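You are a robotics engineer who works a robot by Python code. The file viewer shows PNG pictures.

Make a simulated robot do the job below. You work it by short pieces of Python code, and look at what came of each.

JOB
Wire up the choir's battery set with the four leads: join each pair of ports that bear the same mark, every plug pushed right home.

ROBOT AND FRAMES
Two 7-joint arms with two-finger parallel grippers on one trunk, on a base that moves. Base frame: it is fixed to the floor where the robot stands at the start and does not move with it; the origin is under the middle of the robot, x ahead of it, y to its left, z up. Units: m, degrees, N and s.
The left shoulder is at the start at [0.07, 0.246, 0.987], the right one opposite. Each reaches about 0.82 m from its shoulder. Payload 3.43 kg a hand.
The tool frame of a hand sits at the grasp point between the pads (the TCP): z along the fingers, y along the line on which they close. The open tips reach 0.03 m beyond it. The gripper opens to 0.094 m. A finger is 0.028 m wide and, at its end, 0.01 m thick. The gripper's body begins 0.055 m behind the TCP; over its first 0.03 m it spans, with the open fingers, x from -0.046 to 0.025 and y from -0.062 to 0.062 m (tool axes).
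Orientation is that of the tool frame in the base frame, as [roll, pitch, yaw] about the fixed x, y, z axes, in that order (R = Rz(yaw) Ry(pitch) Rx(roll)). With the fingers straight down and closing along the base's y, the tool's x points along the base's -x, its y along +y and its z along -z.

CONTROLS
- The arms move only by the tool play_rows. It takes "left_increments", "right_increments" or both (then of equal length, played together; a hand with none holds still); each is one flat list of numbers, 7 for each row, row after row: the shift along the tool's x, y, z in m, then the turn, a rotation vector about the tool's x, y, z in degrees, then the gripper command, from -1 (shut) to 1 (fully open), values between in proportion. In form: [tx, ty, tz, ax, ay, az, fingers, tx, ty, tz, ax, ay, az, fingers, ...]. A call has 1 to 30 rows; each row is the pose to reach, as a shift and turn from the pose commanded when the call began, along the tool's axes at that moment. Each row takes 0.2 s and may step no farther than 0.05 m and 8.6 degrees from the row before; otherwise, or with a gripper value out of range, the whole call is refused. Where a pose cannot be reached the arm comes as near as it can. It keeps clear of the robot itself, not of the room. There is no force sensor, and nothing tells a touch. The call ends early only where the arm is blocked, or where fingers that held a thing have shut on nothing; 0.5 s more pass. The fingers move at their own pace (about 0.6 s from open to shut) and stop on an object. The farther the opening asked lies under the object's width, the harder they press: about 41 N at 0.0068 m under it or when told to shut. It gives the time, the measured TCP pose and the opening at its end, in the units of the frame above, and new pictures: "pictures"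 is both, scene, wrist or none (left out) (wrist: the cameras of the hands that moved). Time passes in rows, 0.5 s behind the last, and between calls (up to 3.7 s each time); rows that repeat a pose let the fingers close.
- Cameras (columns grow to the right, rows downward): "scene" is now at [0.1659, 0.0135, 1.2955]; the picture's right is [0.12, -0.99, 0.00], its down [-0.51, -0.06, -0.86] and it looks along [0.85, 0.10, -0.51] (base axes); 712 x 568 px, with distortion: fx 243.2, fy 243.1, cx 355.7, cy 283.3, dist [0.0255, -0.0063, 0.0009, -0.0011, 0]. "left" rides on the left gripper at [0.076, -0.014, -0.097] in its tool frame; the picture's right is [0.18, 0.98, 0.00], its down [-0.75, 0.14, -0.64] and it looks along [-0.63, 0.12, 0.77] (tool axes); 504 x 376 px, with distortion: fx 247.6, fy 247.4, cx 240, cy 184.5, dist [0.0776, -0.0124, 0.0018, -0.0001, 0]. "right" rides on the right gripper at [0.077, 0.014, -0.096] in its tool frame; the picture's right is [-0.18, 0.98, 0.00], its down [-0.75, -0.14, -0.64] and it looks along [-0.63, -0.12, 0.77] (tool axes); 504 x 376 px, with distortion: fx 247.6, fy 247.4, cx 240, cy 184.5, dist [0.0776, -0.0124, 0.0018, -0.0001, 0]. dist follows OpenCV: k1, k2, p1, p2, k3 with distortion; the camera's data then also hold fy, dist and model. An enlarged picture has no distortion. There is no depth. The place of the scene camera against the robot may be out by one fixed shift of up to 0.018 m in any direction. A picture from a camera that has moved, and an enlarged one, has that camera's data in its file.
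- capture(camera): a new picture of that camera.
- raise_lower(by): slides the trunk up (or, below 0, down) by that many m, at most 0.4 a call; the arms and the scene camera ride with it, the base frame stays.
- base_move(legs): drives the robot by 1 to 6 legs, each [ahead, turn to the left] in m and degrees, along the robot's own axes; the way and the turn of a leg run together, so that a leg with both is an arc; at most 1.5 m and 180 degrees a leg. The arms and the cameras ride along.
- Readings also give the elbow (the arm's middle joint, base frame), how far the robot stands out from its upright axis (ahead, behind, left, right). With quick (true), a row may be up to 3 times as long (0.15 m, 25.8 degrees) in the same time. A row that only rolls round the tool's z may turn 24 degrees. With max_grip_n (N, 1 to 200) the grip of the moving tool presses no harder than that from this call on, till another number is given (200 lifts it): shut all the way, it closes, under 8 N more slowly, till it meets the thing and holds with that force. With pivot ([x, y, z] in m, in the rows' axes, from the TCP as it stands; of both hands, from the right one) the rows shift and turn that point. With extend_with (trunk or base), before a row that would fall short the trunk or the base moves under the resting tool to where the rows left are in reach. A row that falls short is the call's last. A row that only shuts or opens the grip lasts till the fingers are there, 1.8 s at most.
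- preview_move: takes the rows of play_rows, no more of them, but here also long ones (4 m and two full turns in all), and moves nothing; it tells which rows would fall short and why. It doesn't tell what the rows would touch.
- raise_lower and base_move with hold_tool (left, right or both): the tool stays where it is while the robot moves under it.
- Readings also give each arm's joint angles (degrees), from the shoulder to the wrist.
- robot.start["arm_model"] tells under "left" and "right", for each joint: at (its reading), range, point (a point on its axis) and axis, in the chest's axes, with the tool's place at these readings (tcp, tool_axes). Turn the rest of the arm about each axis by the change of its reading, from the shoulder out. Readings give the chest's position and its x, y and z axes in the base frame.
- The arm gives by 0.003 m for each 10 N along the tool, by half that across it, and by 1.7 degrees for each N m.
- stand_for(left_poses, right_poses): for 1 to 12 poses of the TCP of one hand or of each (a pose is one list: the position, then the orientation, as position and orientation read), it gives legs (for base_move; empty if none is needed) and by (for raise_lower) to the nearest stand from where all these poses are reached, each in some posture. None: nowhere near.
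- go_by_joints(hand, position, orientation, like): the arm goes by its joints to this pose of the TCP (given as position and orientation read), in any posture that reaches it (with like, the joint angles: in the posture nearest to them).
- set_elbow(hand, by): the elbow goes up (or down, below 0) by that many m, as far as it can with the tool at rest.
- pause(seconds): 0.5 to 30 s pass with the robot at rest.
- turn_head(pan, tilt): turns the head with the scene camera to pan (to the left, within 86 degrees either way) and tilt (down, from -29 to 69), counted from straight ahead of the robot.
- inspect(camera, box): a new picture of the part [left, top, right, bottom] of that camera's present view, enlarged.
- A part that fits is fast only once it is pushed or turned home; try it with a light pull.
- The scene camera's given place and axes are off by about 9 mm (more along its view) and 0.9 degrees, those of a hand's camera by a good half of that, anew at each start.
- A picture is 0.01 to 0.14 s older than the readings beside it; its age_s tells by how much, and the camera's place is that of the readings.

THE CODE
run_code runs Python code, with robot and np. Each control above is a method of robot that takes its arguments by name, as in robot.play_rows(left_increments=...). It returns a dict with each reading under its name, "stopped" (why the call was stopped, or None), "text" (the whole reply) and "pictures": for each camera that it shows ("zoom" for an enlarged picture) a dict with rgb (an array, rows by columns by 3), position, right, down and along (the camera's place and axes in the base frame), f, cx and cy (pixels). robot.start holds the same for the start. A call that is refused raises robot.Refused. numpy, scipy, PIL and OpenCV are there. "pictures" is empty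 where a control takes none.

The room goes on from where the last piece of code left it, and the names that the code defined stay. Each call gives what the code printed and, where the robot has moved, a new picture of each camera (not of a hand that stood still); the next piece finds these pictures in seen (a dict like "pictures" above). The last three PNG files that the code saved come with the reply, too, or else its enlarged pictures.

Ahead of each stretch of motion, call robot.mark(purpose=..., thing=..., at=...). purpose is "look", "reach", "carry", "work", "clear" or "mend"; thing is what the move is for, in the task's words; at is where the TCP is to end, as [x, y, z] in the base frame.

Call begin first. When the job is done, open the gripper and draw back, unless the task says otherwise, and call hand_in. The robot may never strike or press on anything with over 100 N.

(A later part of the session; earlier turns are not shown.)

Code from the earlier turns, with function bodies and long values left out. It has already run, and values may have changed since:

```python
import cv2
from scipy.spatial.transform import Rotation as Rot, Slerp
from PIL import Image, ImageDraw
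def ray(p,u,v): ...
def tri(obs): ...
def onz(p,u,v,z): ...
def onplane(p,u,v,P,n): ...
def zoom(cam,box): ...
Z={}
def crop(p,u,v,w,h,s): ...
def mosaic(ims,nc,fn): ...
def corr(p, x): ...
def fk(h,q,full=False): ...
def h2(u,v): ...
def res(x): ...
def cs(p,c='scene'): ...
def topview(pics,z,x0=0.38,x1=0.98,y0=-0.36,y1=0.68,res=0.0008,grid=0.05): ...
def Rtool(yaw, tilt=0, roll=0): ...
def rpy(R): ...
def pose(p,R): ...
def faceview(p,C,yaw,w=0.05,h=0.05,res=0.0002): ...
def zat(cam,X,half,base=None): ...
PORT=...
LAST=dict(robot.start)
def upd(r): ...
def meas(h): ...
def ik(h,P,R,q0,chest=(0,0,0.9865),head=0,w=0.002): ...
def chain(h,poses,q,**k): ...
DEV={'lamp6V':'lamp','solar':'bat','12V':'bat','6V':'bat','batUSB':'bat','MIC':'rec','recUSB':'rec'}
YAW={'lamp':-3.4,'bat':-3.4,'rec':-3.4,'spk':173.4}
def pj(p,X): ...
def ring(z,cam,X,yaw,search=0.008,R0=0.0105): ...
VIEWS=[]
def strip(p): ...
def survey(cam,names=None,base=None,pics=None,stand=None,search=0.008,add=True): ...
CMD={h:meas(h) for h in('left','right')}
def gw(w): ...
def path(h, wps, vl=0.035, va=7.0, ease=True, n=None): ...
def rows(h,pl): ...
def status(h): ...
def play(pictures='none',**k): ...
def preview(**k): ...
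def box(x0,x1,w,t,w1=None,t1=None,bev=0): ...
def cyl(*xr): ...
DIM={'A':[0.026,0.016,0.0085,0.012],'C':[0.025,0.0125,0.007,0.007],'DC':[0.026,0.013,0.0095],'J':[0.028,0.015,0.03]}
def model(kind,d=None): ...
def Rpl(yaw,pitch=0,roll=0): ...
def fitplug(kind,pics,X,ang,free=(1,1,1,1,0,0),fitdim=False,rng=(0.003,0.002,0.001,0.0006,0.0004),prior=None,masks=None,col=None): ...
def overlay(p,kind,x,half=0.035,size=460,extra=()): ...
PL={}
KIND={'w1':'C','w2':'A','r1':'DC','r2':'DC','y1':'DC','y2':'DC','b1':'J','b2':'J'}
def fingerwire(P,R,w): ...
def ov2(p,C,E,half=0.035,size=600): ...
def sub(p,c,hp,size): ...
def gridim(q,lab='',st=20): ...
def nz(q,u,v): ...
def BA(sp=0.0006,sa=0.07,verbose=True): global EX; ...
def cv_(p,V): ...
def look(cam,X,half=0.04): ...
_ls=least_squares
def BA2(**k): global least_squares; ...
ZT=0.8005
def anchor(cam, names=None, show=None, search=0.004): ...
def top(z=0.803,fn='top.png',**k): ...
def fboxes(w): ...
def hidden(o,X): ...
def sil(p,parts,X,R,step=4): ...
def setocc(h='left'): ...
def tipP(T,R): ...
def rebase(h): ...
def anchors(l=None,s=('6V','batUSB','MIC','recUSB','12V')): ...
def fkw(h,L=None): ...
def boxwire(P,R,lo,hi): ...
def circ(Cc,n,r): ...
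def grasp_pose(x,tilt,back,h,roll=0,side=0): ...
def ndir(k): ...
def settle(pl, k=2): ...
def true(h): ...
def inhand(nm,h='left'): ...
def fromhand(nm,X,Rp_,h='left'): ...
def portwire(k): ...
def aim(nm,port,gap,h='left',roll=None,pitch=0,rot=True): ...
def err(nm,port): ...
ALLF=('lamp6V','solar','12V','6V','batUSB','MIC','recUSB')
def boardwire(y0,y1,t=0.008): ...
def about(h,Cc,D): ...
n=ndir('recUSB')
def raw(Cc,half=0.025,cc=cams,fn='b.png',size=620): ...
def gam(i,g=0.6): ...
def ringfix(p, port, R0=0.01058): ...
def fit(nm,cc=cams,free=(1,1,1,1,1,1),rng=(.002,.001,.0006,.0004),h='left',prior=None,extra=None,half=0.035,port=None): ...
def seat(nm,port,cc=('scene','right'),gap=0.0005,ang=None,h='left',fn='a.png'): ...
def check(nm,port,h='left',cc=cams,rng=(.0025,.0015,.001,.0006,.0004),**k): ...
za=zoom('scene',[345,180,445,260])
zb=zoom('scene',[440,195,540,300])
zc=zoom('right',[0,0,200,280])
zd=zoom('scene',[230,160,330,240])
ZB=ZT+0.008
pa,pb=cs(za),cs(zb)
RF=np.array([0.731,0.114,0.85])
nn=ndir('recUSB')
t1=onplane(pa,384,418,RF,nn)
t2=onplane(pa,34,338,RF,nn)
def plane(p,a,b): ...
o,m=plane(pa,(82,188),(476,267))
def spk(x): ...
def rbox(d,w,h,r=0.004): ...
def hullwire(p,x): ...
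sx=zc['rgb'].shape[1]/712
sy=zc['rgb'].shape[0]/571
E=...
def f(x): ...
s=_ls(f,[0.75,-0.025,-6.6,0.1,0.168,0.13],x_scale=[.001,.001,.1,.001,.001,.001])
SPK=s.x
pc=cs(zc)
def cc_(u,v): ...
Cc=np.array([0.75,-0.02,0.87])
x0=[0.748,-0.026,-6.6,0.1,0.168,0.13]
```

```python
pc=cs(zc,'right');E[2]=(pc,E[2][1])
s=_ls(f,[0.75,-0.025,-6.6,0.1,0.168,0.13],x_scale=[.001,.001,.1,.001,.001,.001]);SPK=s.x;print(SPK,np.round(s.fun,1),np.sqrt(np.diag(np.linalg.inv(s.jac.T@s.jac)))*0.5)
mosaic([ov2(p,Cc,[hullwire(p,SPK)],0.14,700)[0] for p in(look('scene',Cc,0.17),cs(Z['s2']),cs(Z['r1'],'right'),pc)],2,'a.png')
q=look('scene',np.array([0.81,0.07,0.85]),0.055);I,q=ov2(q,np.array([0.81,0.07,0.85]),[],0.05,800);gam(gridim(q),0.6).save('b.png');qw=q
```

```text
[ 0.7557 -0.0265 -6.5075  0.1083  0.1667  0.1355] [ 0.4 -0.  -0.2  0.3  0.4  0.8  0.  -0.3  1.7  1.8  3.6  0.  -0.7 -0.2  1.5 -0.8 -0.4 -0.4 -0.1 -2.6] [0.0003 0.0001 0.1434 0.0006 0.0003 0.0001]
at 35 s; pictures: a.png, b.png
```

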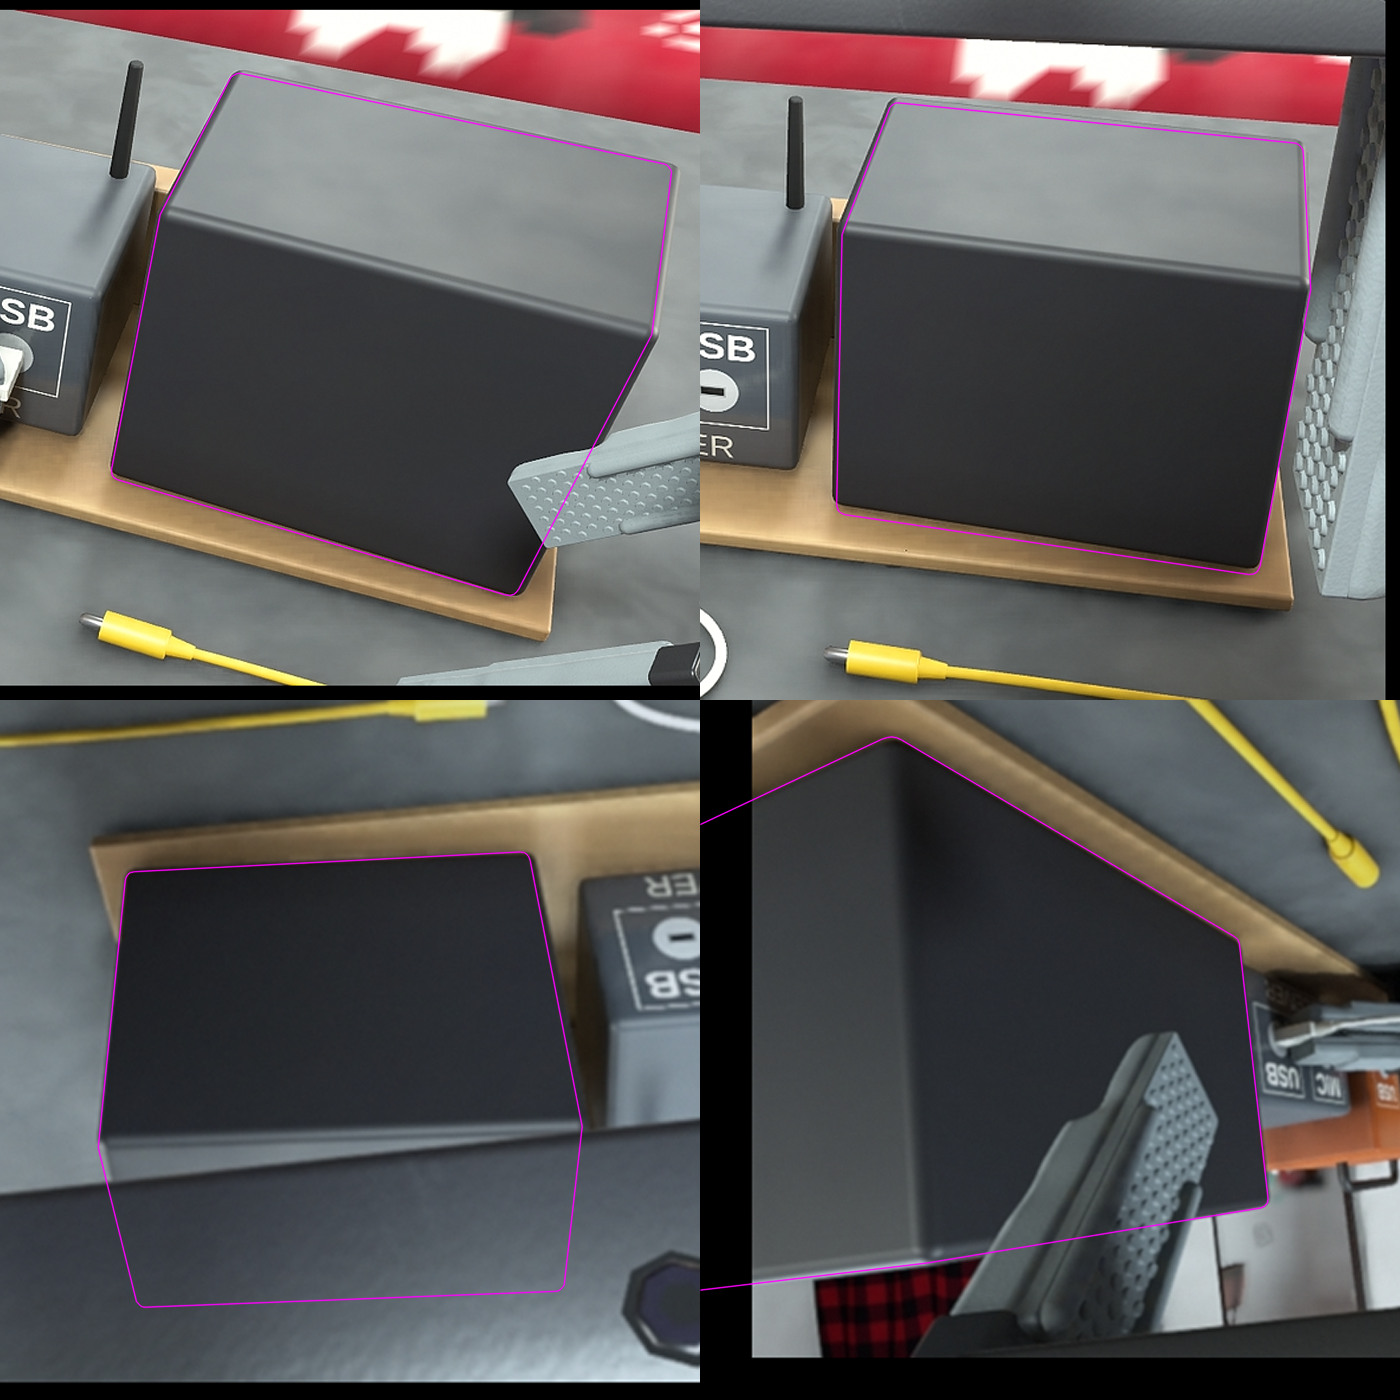

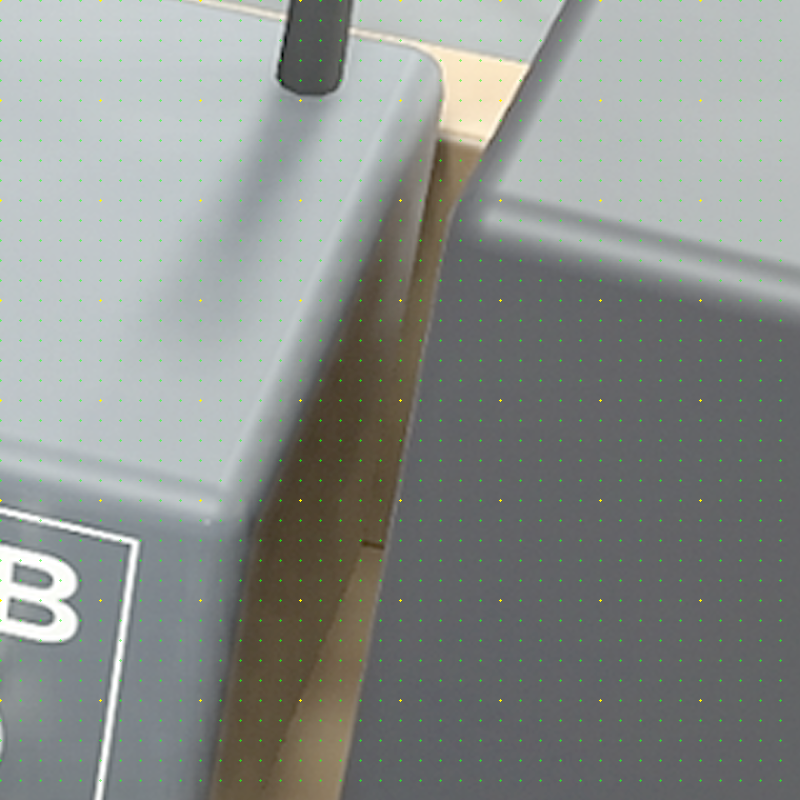

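```python
P0,R0=CMD['left'];CMD['left']=(P0+[0.0003,0.0012,-0.0008],R0);P0,R0=CMD['left']
Rn=Rtool(100,25,0);Pn=tipP([0.605,0.385,ZT+0.06],Rn)
robot.mark(purpose='clear',thing='small plug of the white USB lead',at=(P0-R0[:,2]*0.03+[0,0,0.02]).tolist())
r=play(left=[(P0+n*0.0005,R0,gw(0.02)),(P0+n*0.0005,R0,gw(0.02)),(P0-R0[:,2]*0.008+[0,0,0.001],R0,gw(0.022)),(P0-R0[:,2]*0.02+[0,0,0.004],R0,gw(0.022)),(P0-R0[:,2]*0.035+[0,0,0.025],R0,gw(0.022))])
P0,R0=CMD['left'];sl=Slerp([0,1],Rot.from_matrix([R0,Rn]))
robot.mark(purpose='reach',thing='large plug of the white USB lead',at=Pn.tolist())
pl=settle(path('left',[([0.655,0.215,0.92],sl(0.15).as_matrix()),([0.615,0.33,0.93],sl(0.7).as_matrix()),(Pn,Rn,gw(0.026))],vl=0.03))
r=play(left=pl)
```

```text
left at [0.6872 0.1752 0.8732] off mm [ 0.6  2.2 -1.9] deg [ 0.12 -0.05  0.25] w 0.023 q [56.3, 69.0, 110.9, 104.8, 9.2, -31.3, -8.8] elb [0.3044, 0.5064, 0.9237] chest [0.1184, -0.0002, 0.9869] t 37.1
["left joints allow a turn about the tool's z of: [190.0, -210.0]"]
left at [0.6074 0.3732 0.8876] off mm [ 0.2  0.7 -0.1] deg [-0.05 -0.29  0.07] w 0.0258 q [143.5, 48.2, 33.7, 102.1, -41.1, -111.8, 171.7] elb [0.3324, 0.4483, 1.1371] chest [0.1184, -0.0006, 0.9861] t 41.9
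["left joints allow a turn about the tool's z of: [360.0, -60.0]"]
at 42 s; pictures: scene, left
```

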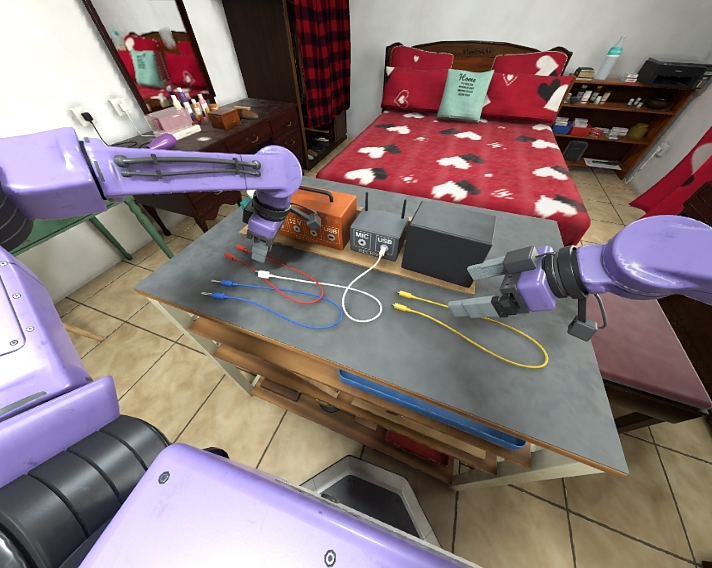

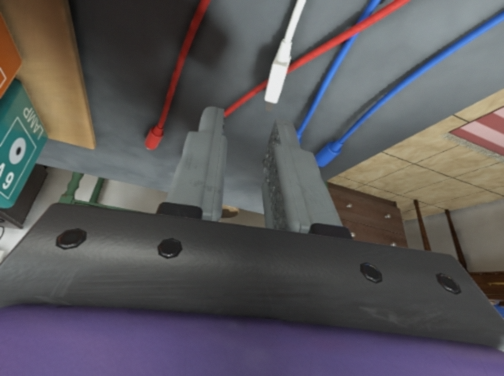

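```python
_=survey('scene',add=False,search=0.004);_=survey('right',add=False,search=0.008)
raw([0.603,0.39,0.808],0.04)
top()
```

```text
scene 12V 72 r 10.56 d mm [ 0.   0.6 -0.5]
scene 6V 65 r 10.57 d mm [ 0.   0.5 -0.5]
scene batUSB 72 r 10.56 d mm [ 0.   0.4 -0.4]
scene recUSB 53 r 10.67 d mm [ 0.   0.7 -2. ]
scene MIC 72 r 10.58 d mm [ 0.   0.8 -1.5]
right lamp6V 55 r 10.78 d mm [-0.1 -2.   0.2]
right solar 62 r 10.75 d mm [-0.1 -1.4  0.5]
right 6V 64 r 10.59 d mm [-0.1 -1.1  0.5]
right batUSB 70 r 10.59 d mm [-0.1 -1.   0.6]
right recUSB 42 r 10.64 d mm [ 0.2  2.9 -0.1]
right MIC 63 r 10.54 d mm [0.1 1.8 0.2]
at 42 s; pictures: b.png, top.png
```

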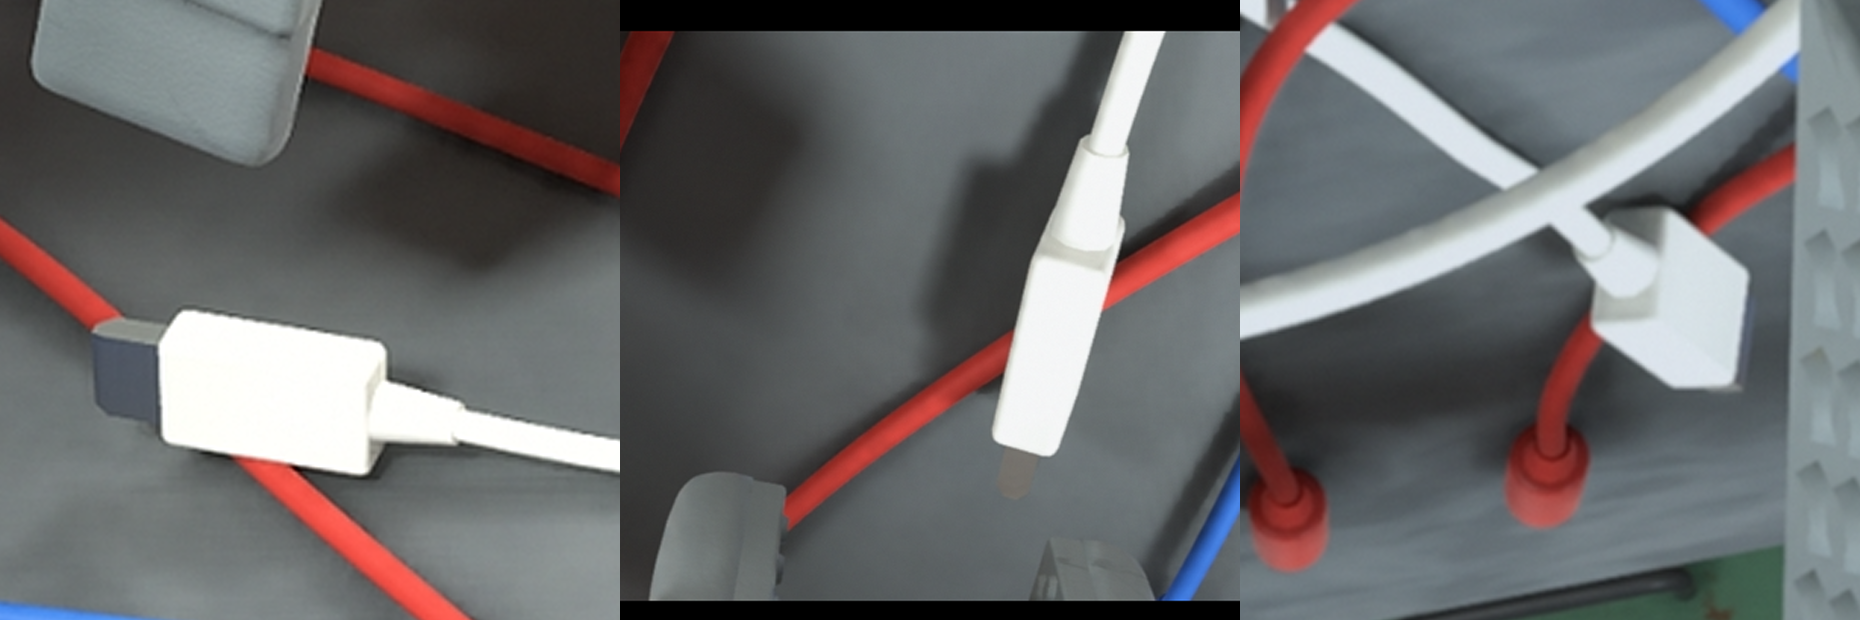

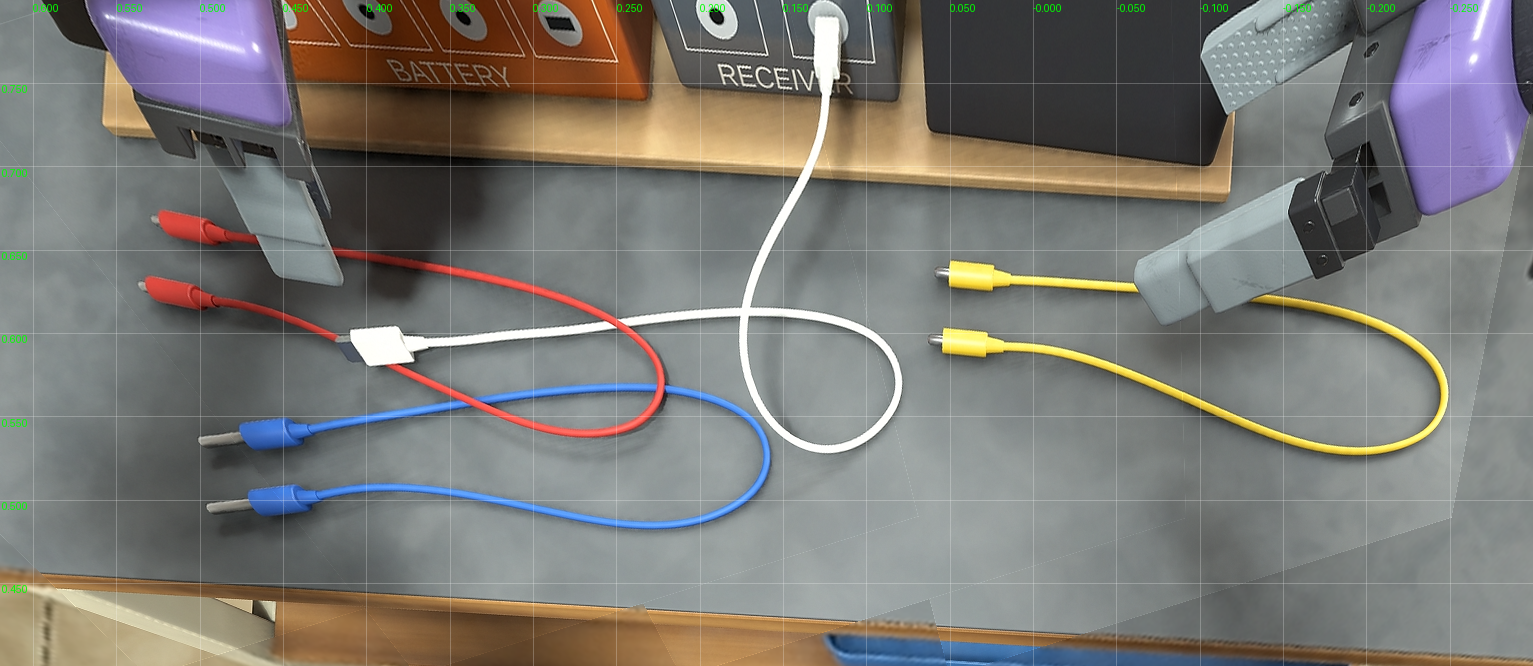

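```python
PORT['recUSB']=PORT['recUSB']+[-0.0017,0.0002,0];PORT['MIC']=PORT['MIC']+[-0.0011,0.0002,0];YAW['rec']=-4.0
BATP=('lamp6V','solar','12V','6V','batUSB')
anchors(s=ALLF)
PL['w2'][:6]=[0.5855,0.3965,0.811,96,-4,108]
mosaic(fit('w2',rng=(.004,.003,.002,.001,.0006,.0004)),3,'a.png')
_=seat('w1','recUSB',fn='b.png')
```

```text
anchor left {'lamp6V': 72} [-0.8  0.4 -0. ] [0.01 0.01 0.04] cost 0.9
anchor right {'lamp6V': 55, 'solar': 61, '12V': 48, '6V': 66, 'batUSB': 70, 'recUSB': 42, 'MIC': 63} [-0.2 -0.2 -0.6] [0.03 0.02 0.02] cost 1.2
anchor scene {'12V': 72, '6V': 65, 'batUSB': 72, 'MIC': 72, 'recUSB': 55} [ 0.3  0.  -0. ] [-0.02 -0.02 -0.01] cost 0.5
true [0.6068 0.3737 0.8884] tip [0.6047 0.3862 0.8612] off [-0.4  1.1  0.7]
A X [0.5839 0.3965 0.8132] ang [104.3 -10.  104.7] dim [26.  16.   8.5  8.7] sd [0.03 0.04 0.05 0.11 0.19 0.16] n [139, 93, 90] rms 0.58
ringfix [-0.09  0.19] 70
ringfix [-0.2  -0.09] 73
C X [0.73  0.114 0.85 ] ang [-1.8  0.1  1.1] dim [26.  12.4  7.5  6.6] sd [0.07 0.08 0.05 0.29 0.19 0.36] n [78, 77] rms 0.57
w1 vs recUSB: tip along 6.3 left 0.22 up 0.04 | shoulder along -0.31 left -0.04 up 0.05 | yaw 2.2 pitch 0.1 roll 1.1
at 42 s; pictures: a.png, b.png
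```

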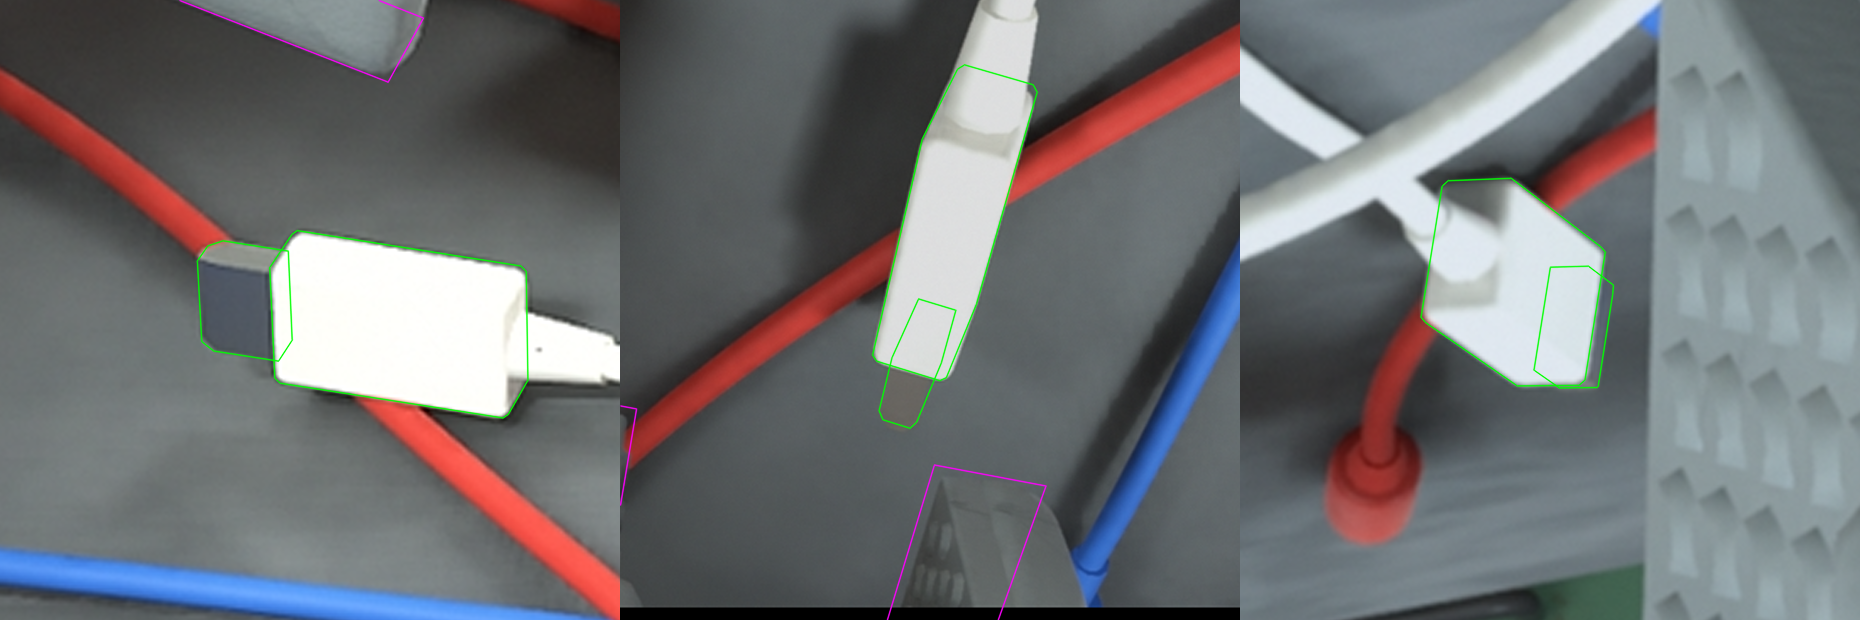

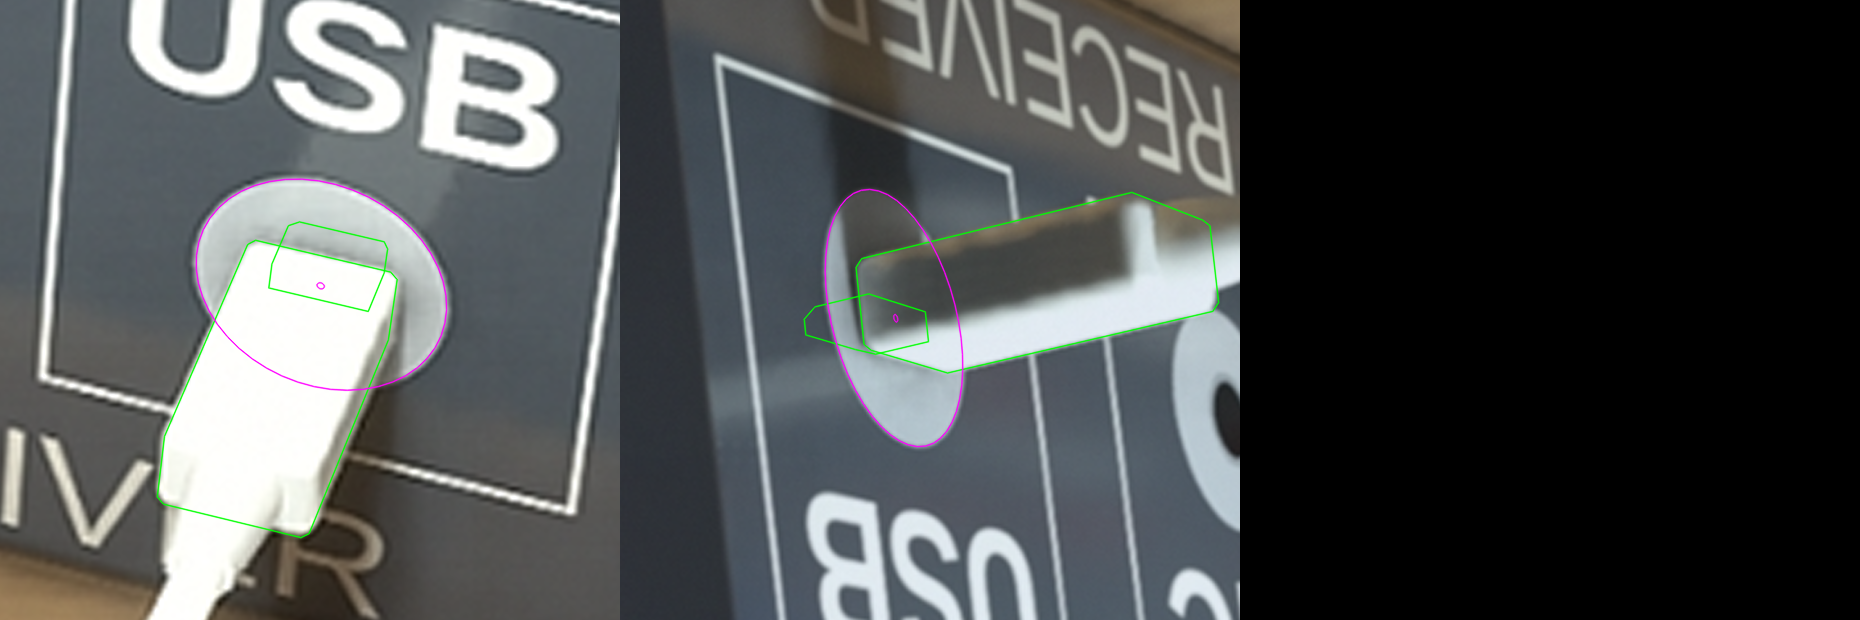

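```python
x=PL['w2'];Rp_=Rpl(x[3],x[4],x[5]-90);Rg=Rp_@Rtool(0,32,0)
T=x[:3]+Rp_@[-0.0155,0,0.0022];Pg=tipP(T,Rg);print(T,Pg,[np.round((e[:,2]-ZT)*1000,1) for e in fingerwire(Pg,Rg,0.008)])
CMD['left']=(CMD['left'][0]+[0,0.0008,0],CMD['left'][1])
pl=settle(path('left',[(Pg+Rp_@[-0.004,0,0.02],Rg,gw(0.02)),(Pg,Rg)],vl=0.012,va=5))
preview(left=pl)
chain('left',[('g',Pg,Rg)],LAST['left_joint angles'],chest=(0.119,0,0.986))
```

```text
[0.5883 0.3815 0.8126] [0.5995 0.3638 0.8341] [array([20.2,  2. , -0.5, 17.7]), array([22.2,  4. ,  6.5, 24.7])]
10 every row is in reach
g [ 132.   25.   23.   91.  -26. -116.  172.] err 0.0 elbow [0.4048 0.3596 1.1451]
at 42 s; pictures: scene
```

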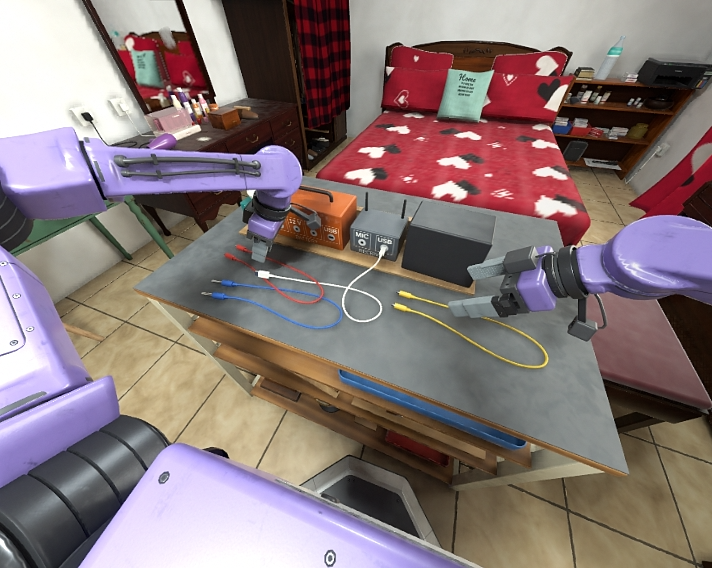

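```python
Rp_=Rpl(x[3],x[4],11);Rg=Rp_@Rtool(0,32,0)
T=x[:3]+Rp_@[-0.0155,0,0.0026];Pg=tipP(T,Rg)
robot.mark(purpose='reach',thing='large plug of the white USB lead',at=Pg.tolist())
r=play(left=settle(path('left',[(Pg+Rp_@[-0.004,0,0.02],Rg,gw(0.02)),(Pg,Rg)],vl=0.012,va=5)))
```

```text
left at [0.5962 0.3644 0.8327] off mm [-1.7  1.2 -2.2] deg [0.06 0.11 0.06] w 0.0198 q [137.8, 16.3, 12.7, 94.5, -25.3, -100.7, 163.8] elb [0.399, 0.32, 1.1756] chest [0.1186, -0.0008, 0.9865] t 44.0
["left joints allow a turn about the tool's z of: [360.0, -40.0]"]
at 44 s; pictures: scene, left
```

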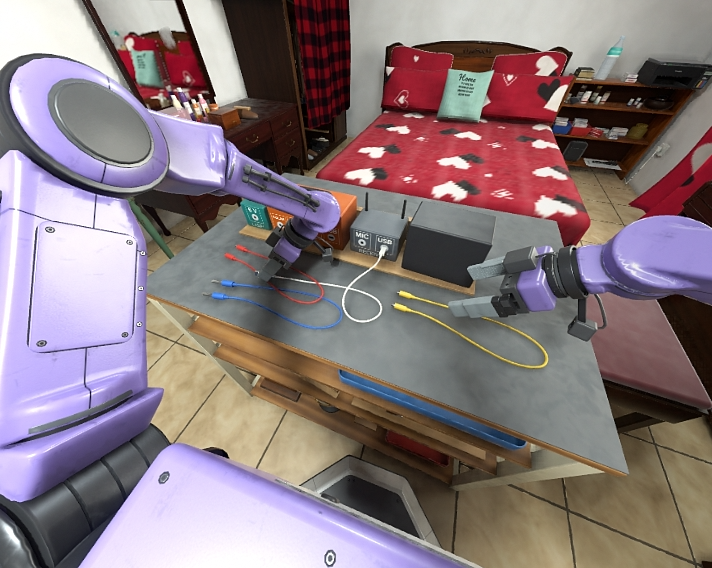

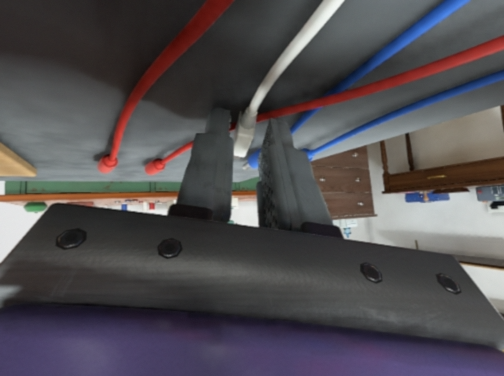

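```python
anchors(s=ALLF);mosaic([gam(i,.7) for i in fit('w2',prior=[.001]*3+[2]*3)],3,'a.png');inhand('w2')
```

```text
anchor left {} [0. 0. 0.] [0. 0. 0.] cost 0.0
anchor right {'lamp6V': 59, 'solar': 58, '12V': 58, '6V': 69, 'batUSB': 71, 'recUSB': 41, 'MIC': 63} [-0.4  0.1 -0.2] [0.03 0.01 0.02] cost 0.6
anchor scene {'lamp6V': 72, 'solar': 58, 'batUSB': 72, 'MIC': 72, 'recUSB': 53} [0.3 0.2 0. ] [-0.02 -0.02  0.01] cost 0.4
true [0.5958 0.3625 0.8335] tip [0.5862 0.3806 0.8116] off [-2.1 -0.8 -1.4]
A X [0.5835 0.3958 0.8138] ang [104.4 -10.5 102.5] dim [26.  16.   8.5  8.7] sd [0.05 0.07 0.07 0.19 0.24 0.24] n [45, 51, 34] rms 0.48
in hand [-13.   -1.2  38.4] axis [-0.8524  0.0052  0.5228] tip centre behind shoulder 15.5 tip h 11.1
at 44 s; pictures: a.png
```

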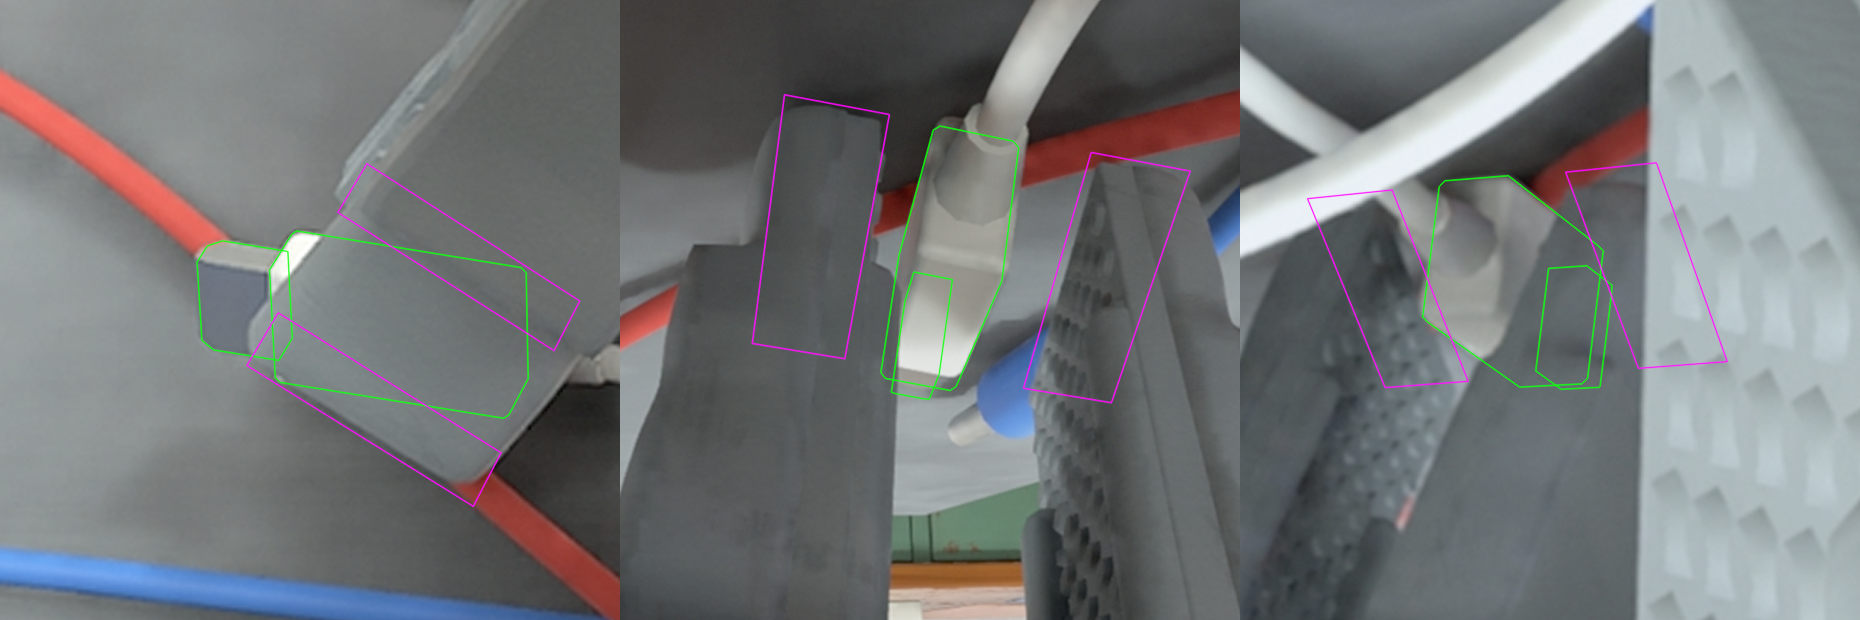

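```python
P0,R0=CMD['left'];P1=P0+[0.0007,0,0.0006]
r=play(left=[(P1,R0,-1),(P1,R0,-1)])
Xh,Rh=np.array([-0.0127,0,0.0388]),Rtool(0,31.6,0).T@Rpl(0,0,90)
def handfor(nm,port,gap,roll=0,pitch=0,dz=0):
    Rd=Rpl(YAW[DEV[port]],pitch,roll);X=PORT[port]-ndir(port)*(DIM[KIND[nm]][-1]+gap)+[0,0,dz];R=Rd@Rh.T;return X-R@Xh,R
if 0.005<LAST['left_width']<0.0095:
    CMD['left']=(P1+[-0.001,0,-0.0007],R0);P1=CMD['left'][0]
    Pi,Ri=handfor('w2','batUSB',0.006,2.0,0.5,0.002);n=ndir('batUSB');l=np.array([-n[1],n[0],0])
    robot.mark(purpose='carry',thing='large plug of the white USB lead',at=Pi.tolist())
    sl=Slerp([0,1],Rot.from_matrix([R0,Ri]))
    pl=settle(path('left',[(P1+[0.005,0,0.035],sl(0.03).as_matrix()),([0.635,0.345,0.885],sl(0.4).as_matrix()),([0.66,0.305,0.882],sl(0.85).as_matrix()),(Pi-n*0.014+[0,0,0.012],Ri),(Pi,Ri)],vl=0.02,va=7.5))
    print(len(pl));r=play(left=pl)
```

```text
left at [0.5978 0.3631 0.8358] off mm [-0.8 -0.1  0.3] deg [-0.03  0.02 -0.01] w 0.0074 q [138.1, 14.7, 11.5, 94.0, -24.1, -99.5, 162.2] elb [0.4009, 0.3129, 1.1778] chest [0.1185, -0.0006, 0.9861] t 44.8
["left joints allow a turn about the tool's z of: [360.0, -40.0]"]
24
left at [0.6872 0.2881 0.855 ] off mm [0.7 1.1 1.9] deg [0.02 0.04 0.12] w 0.0074 q [114.4, 71.0, 39.6, 92.8, 45.5, -58.3, -19.9] elb [0.3017, 0.512, 1.0109] chest [0.1186, -0.0005, 0.9861] t 49.9
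["left joints allow a turn about the tool's z of: [160.0, -200.0]"]
at 50 s; pictures: scene, left
```

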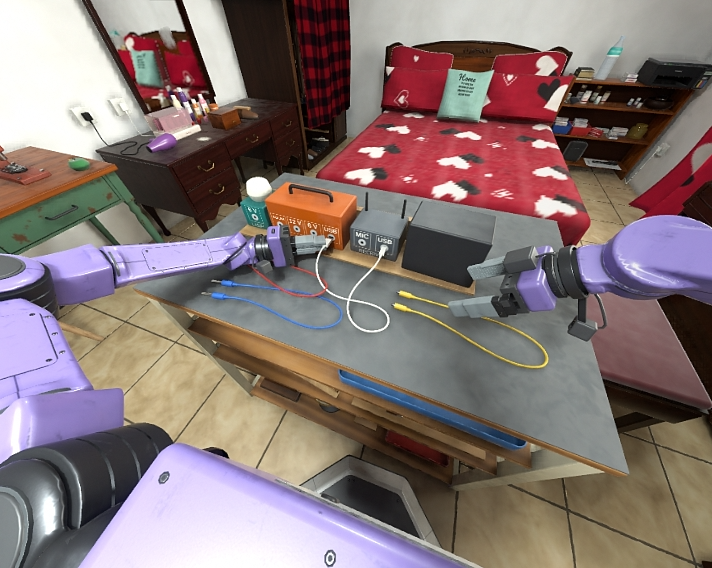

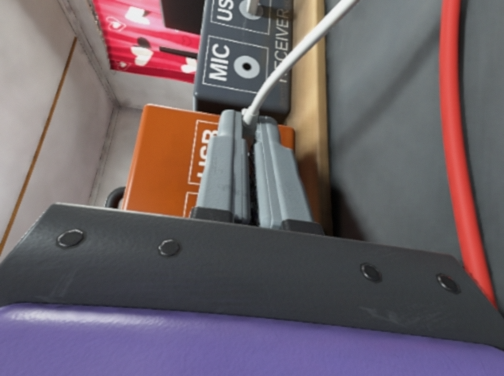

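```python
check('w2','batUSB')
Image.fromarray(look('right',np.array([0.65,0.28,0.84]),0.11)['rgb'][::-1,::-1]).resize((1008,752),Image.BICUBIC).save('b.png')
top()
```

```text
anchor left {'recUSB': 42, 'MIC': 72} [-0.4 -0.2  0.3] [-0.01 -0.01 -0.03] cost 0.5
anchor right {'6V': 37, 'batUSB': 56, 'recUSB': 42, 'MIC': 63} [-0.3 -0.1 -0.4] [0.03 0.02 0.02] cost 1.9
anchor scene {'lamp6V': 72, 'solar': 42, '12V': 72, '6V': 52, 'batUSB': 49, 'MIC': 72, 'recUSB': 54} [ 0.3 -0.   0. ] [-0.02 -0.02  0.  ] cost 0.5
true [0.6863 0.2868 0.8548] tip [0.7005 0.2604 0.8538] off [-0.2 -0.1  1.7]
w2 vs batUSB: tip along -6.2 left -0.08 up 3.59 | shoulder along -14.89 left -0.10 up 3.68 | yaw 0.1 pitch 0.6 roll 1.9
ringfix [-0.05  0.11] 71
no ring
ringfix [-0.1  -0.12] 57
A X [0.7146 0.2582 0.8533] ang [-2.7  0.8  2.7] dim [26.  16.   8.5  8.7] sd [0.06 0.06 0.05 0.26 0.23 0.39] n [79, 4, 74] rms 0.44
w2 vs batUSB: tip along -7.3 left -0.56 up 3.23 | shoulder along -16.05 left -0.66 up 3.35 | yaw 0.7 pitch 0.8 roll 2.7
in hand [-11.4   0.3  38.7] axis [-0.8569  0.0042  0.5155] tip centre behind shoulder 14.3 tip h 53.3
at 50 s; pictures: a.png, b.png, top.png
```

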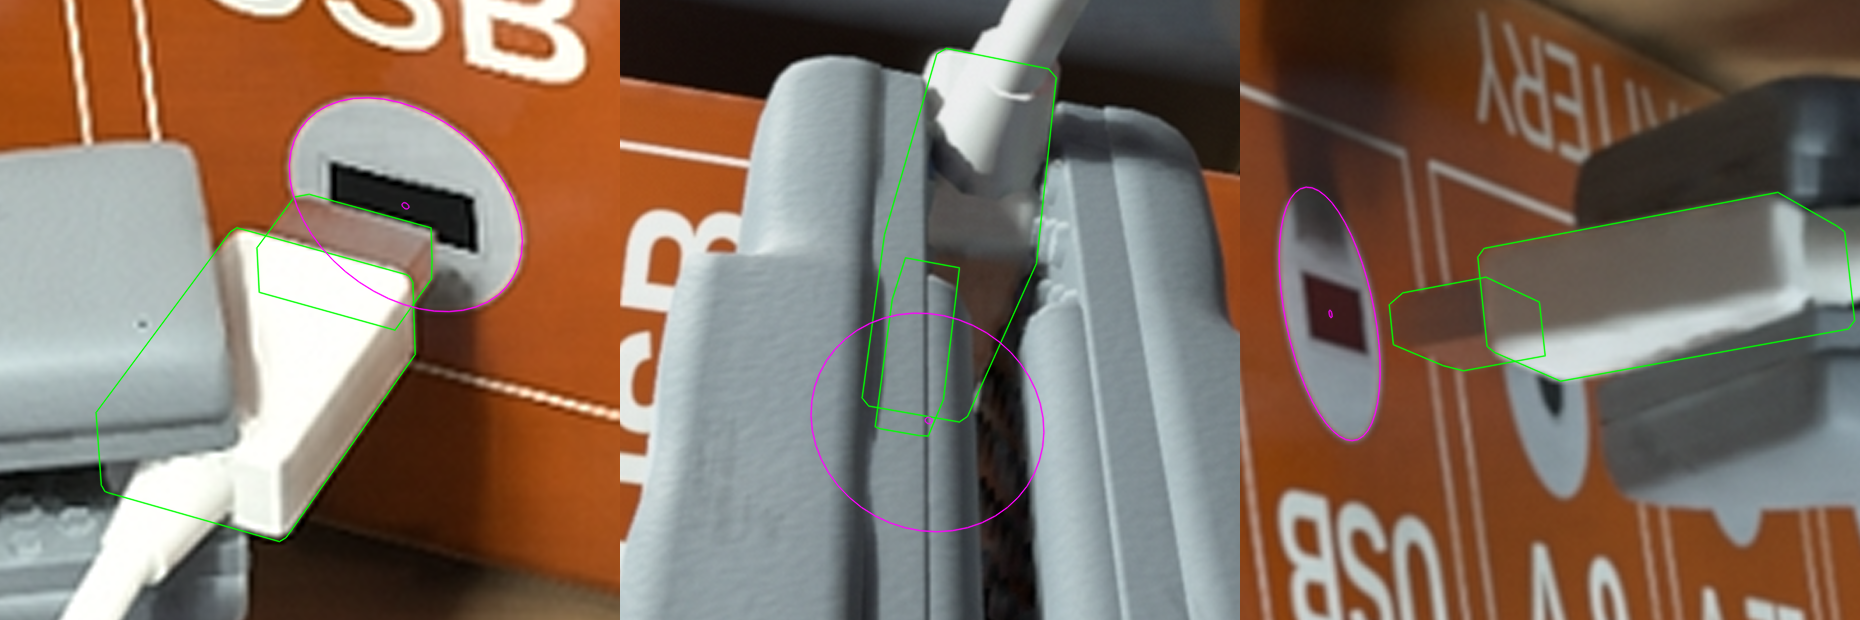

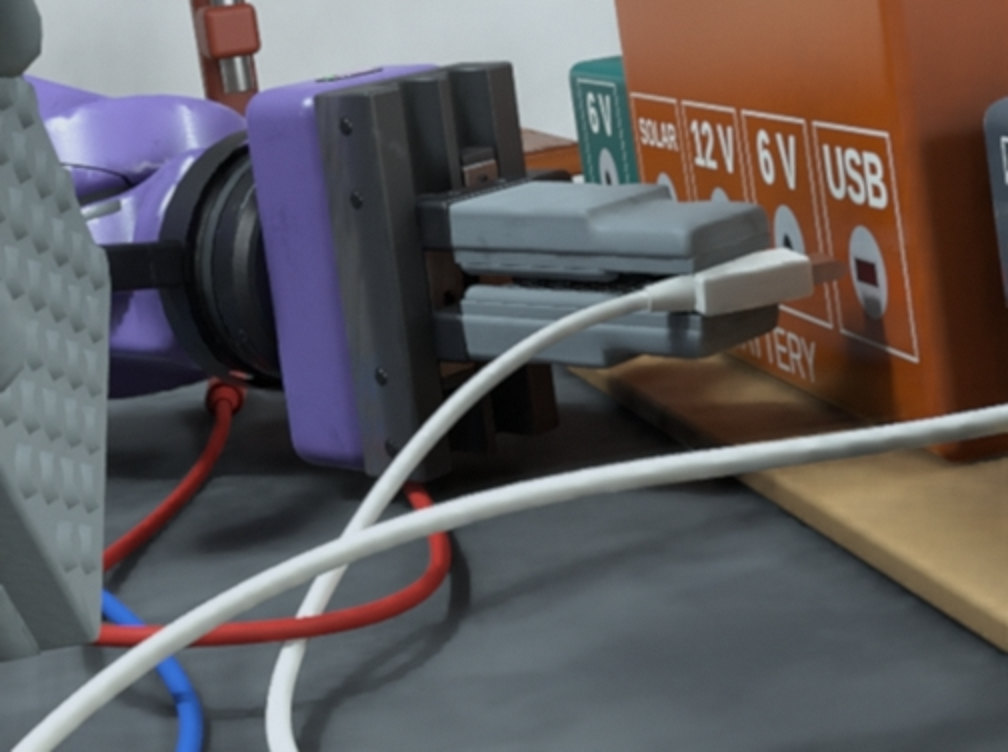

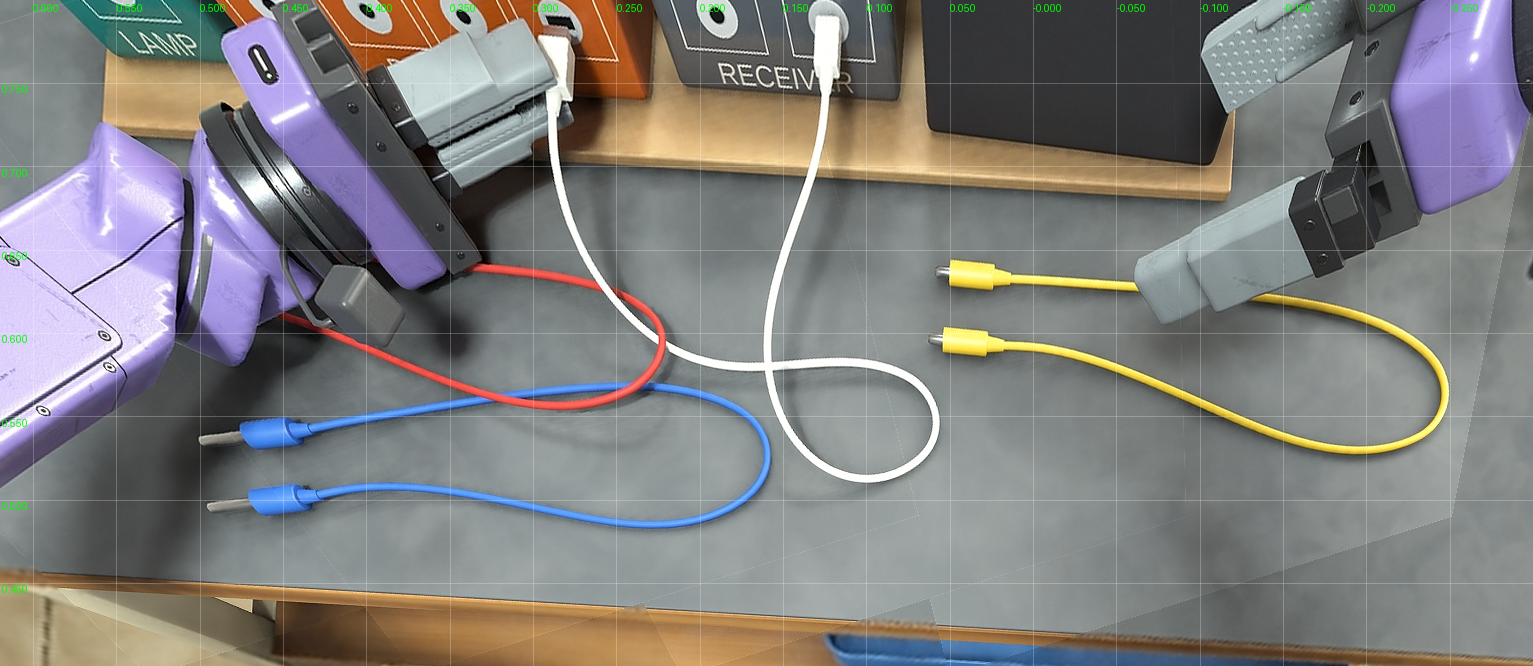

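```python
Xh,Rh=inhand('w2')
P1,R1=aim('w2','batUSB',0.002,roll=1.9,pitch=0.5)
robot.mark(purpose='carry',thing='large plug of the white USB lead',at=P1.tolist())
r=play(left=settle(path('left',[(P1,R1)],n=2),1))
```

```text
in hand [-11.4   0.3  38.7] axis [-0.8569  0.0042  0.5155] tip centre behind shoulder 14.3 tip h 53.3
left at [0.6929 0.2876 0.85  ] off mm [ 0.7 -0.   0.7] deg [0.21 0.26 0.08] w 0.0074 q [112.0, 69.1, 40.5, 90.3, 47.9, -60.7, -20.0] elb [0.3121, 0.5097, 1.0105] chest [0.1186, -0.0006, 0.9861] t 50.6
["left joints allow a turn about the tool's z of: [160.0, -200.0]"]
at 51 s; pictures: scene, left
```

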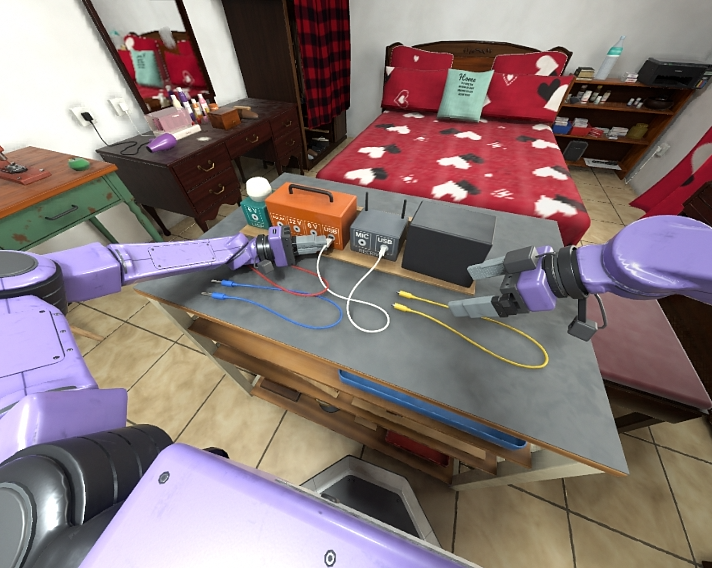

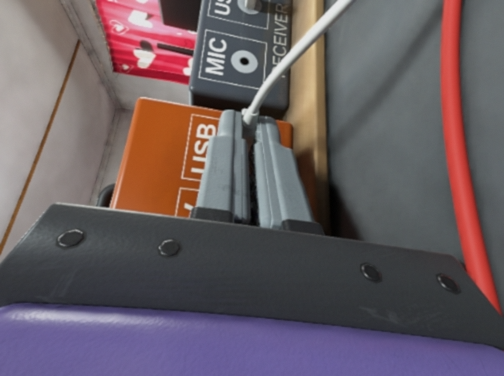

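```python
check('w2','batUSB',cc=('scene','right'))
```

```text
anchor left {'MIC': 72} [-0.9 -0.8 -0.1] [-0.    0.   -0.04] cost 1.6
anchor right {'batUSB': 48, 'recUSB': 42, 'MIC': 63} [-0.2 -0.  -0.3] [-0.01  0.01  0.01] cost 0.3
anchor scene {'lamp6V': 72, 'solar': 42, '12V': 72, '6V': 54, 'batUSB': 52, 'MIC': 72, 'recUSB': 54} [ 0.4  0.1 -0.1] [-0.03 -0.02 -0.  ] cost 0.7
true [0.6923 0.287  0.8505] tip [0.7063 0.2604 0.8498] off [ 0.1 -0.7  1.2]
w2 vs batUSB: tip along -1.5 left -0.42 up -0.66 | shoulder along -10.23 left -0.44 up -0.58 | yaw 0.1 pitch 0.5 roll 2.2
ringfix [ 0.11 -0.04] 71
ringfix [-0.09  0.  ] 44
A X [0.7201 0.2583 0.8494] ang [-3.3  0.8  2.5] dim [26.  16.   8.5  8.7] sd [0.07 0.07 0.05 0.3  0.22 0.41] n [80, 73] rms 0.51
w2 vs batUSB: tip along -1.9 left -0.21 up -0.69 | shoulder along -10.60 left -0.23 up -0.57 | yaw 0.1 pitch 0.8 roll 2.5
in hand [-11.2   0.3  38.3] axis [-0.8564  0.0091  0.5162] tip centre behind shoulder 13.9 tip h 49.3
at 51 s; pictures: a.png
```

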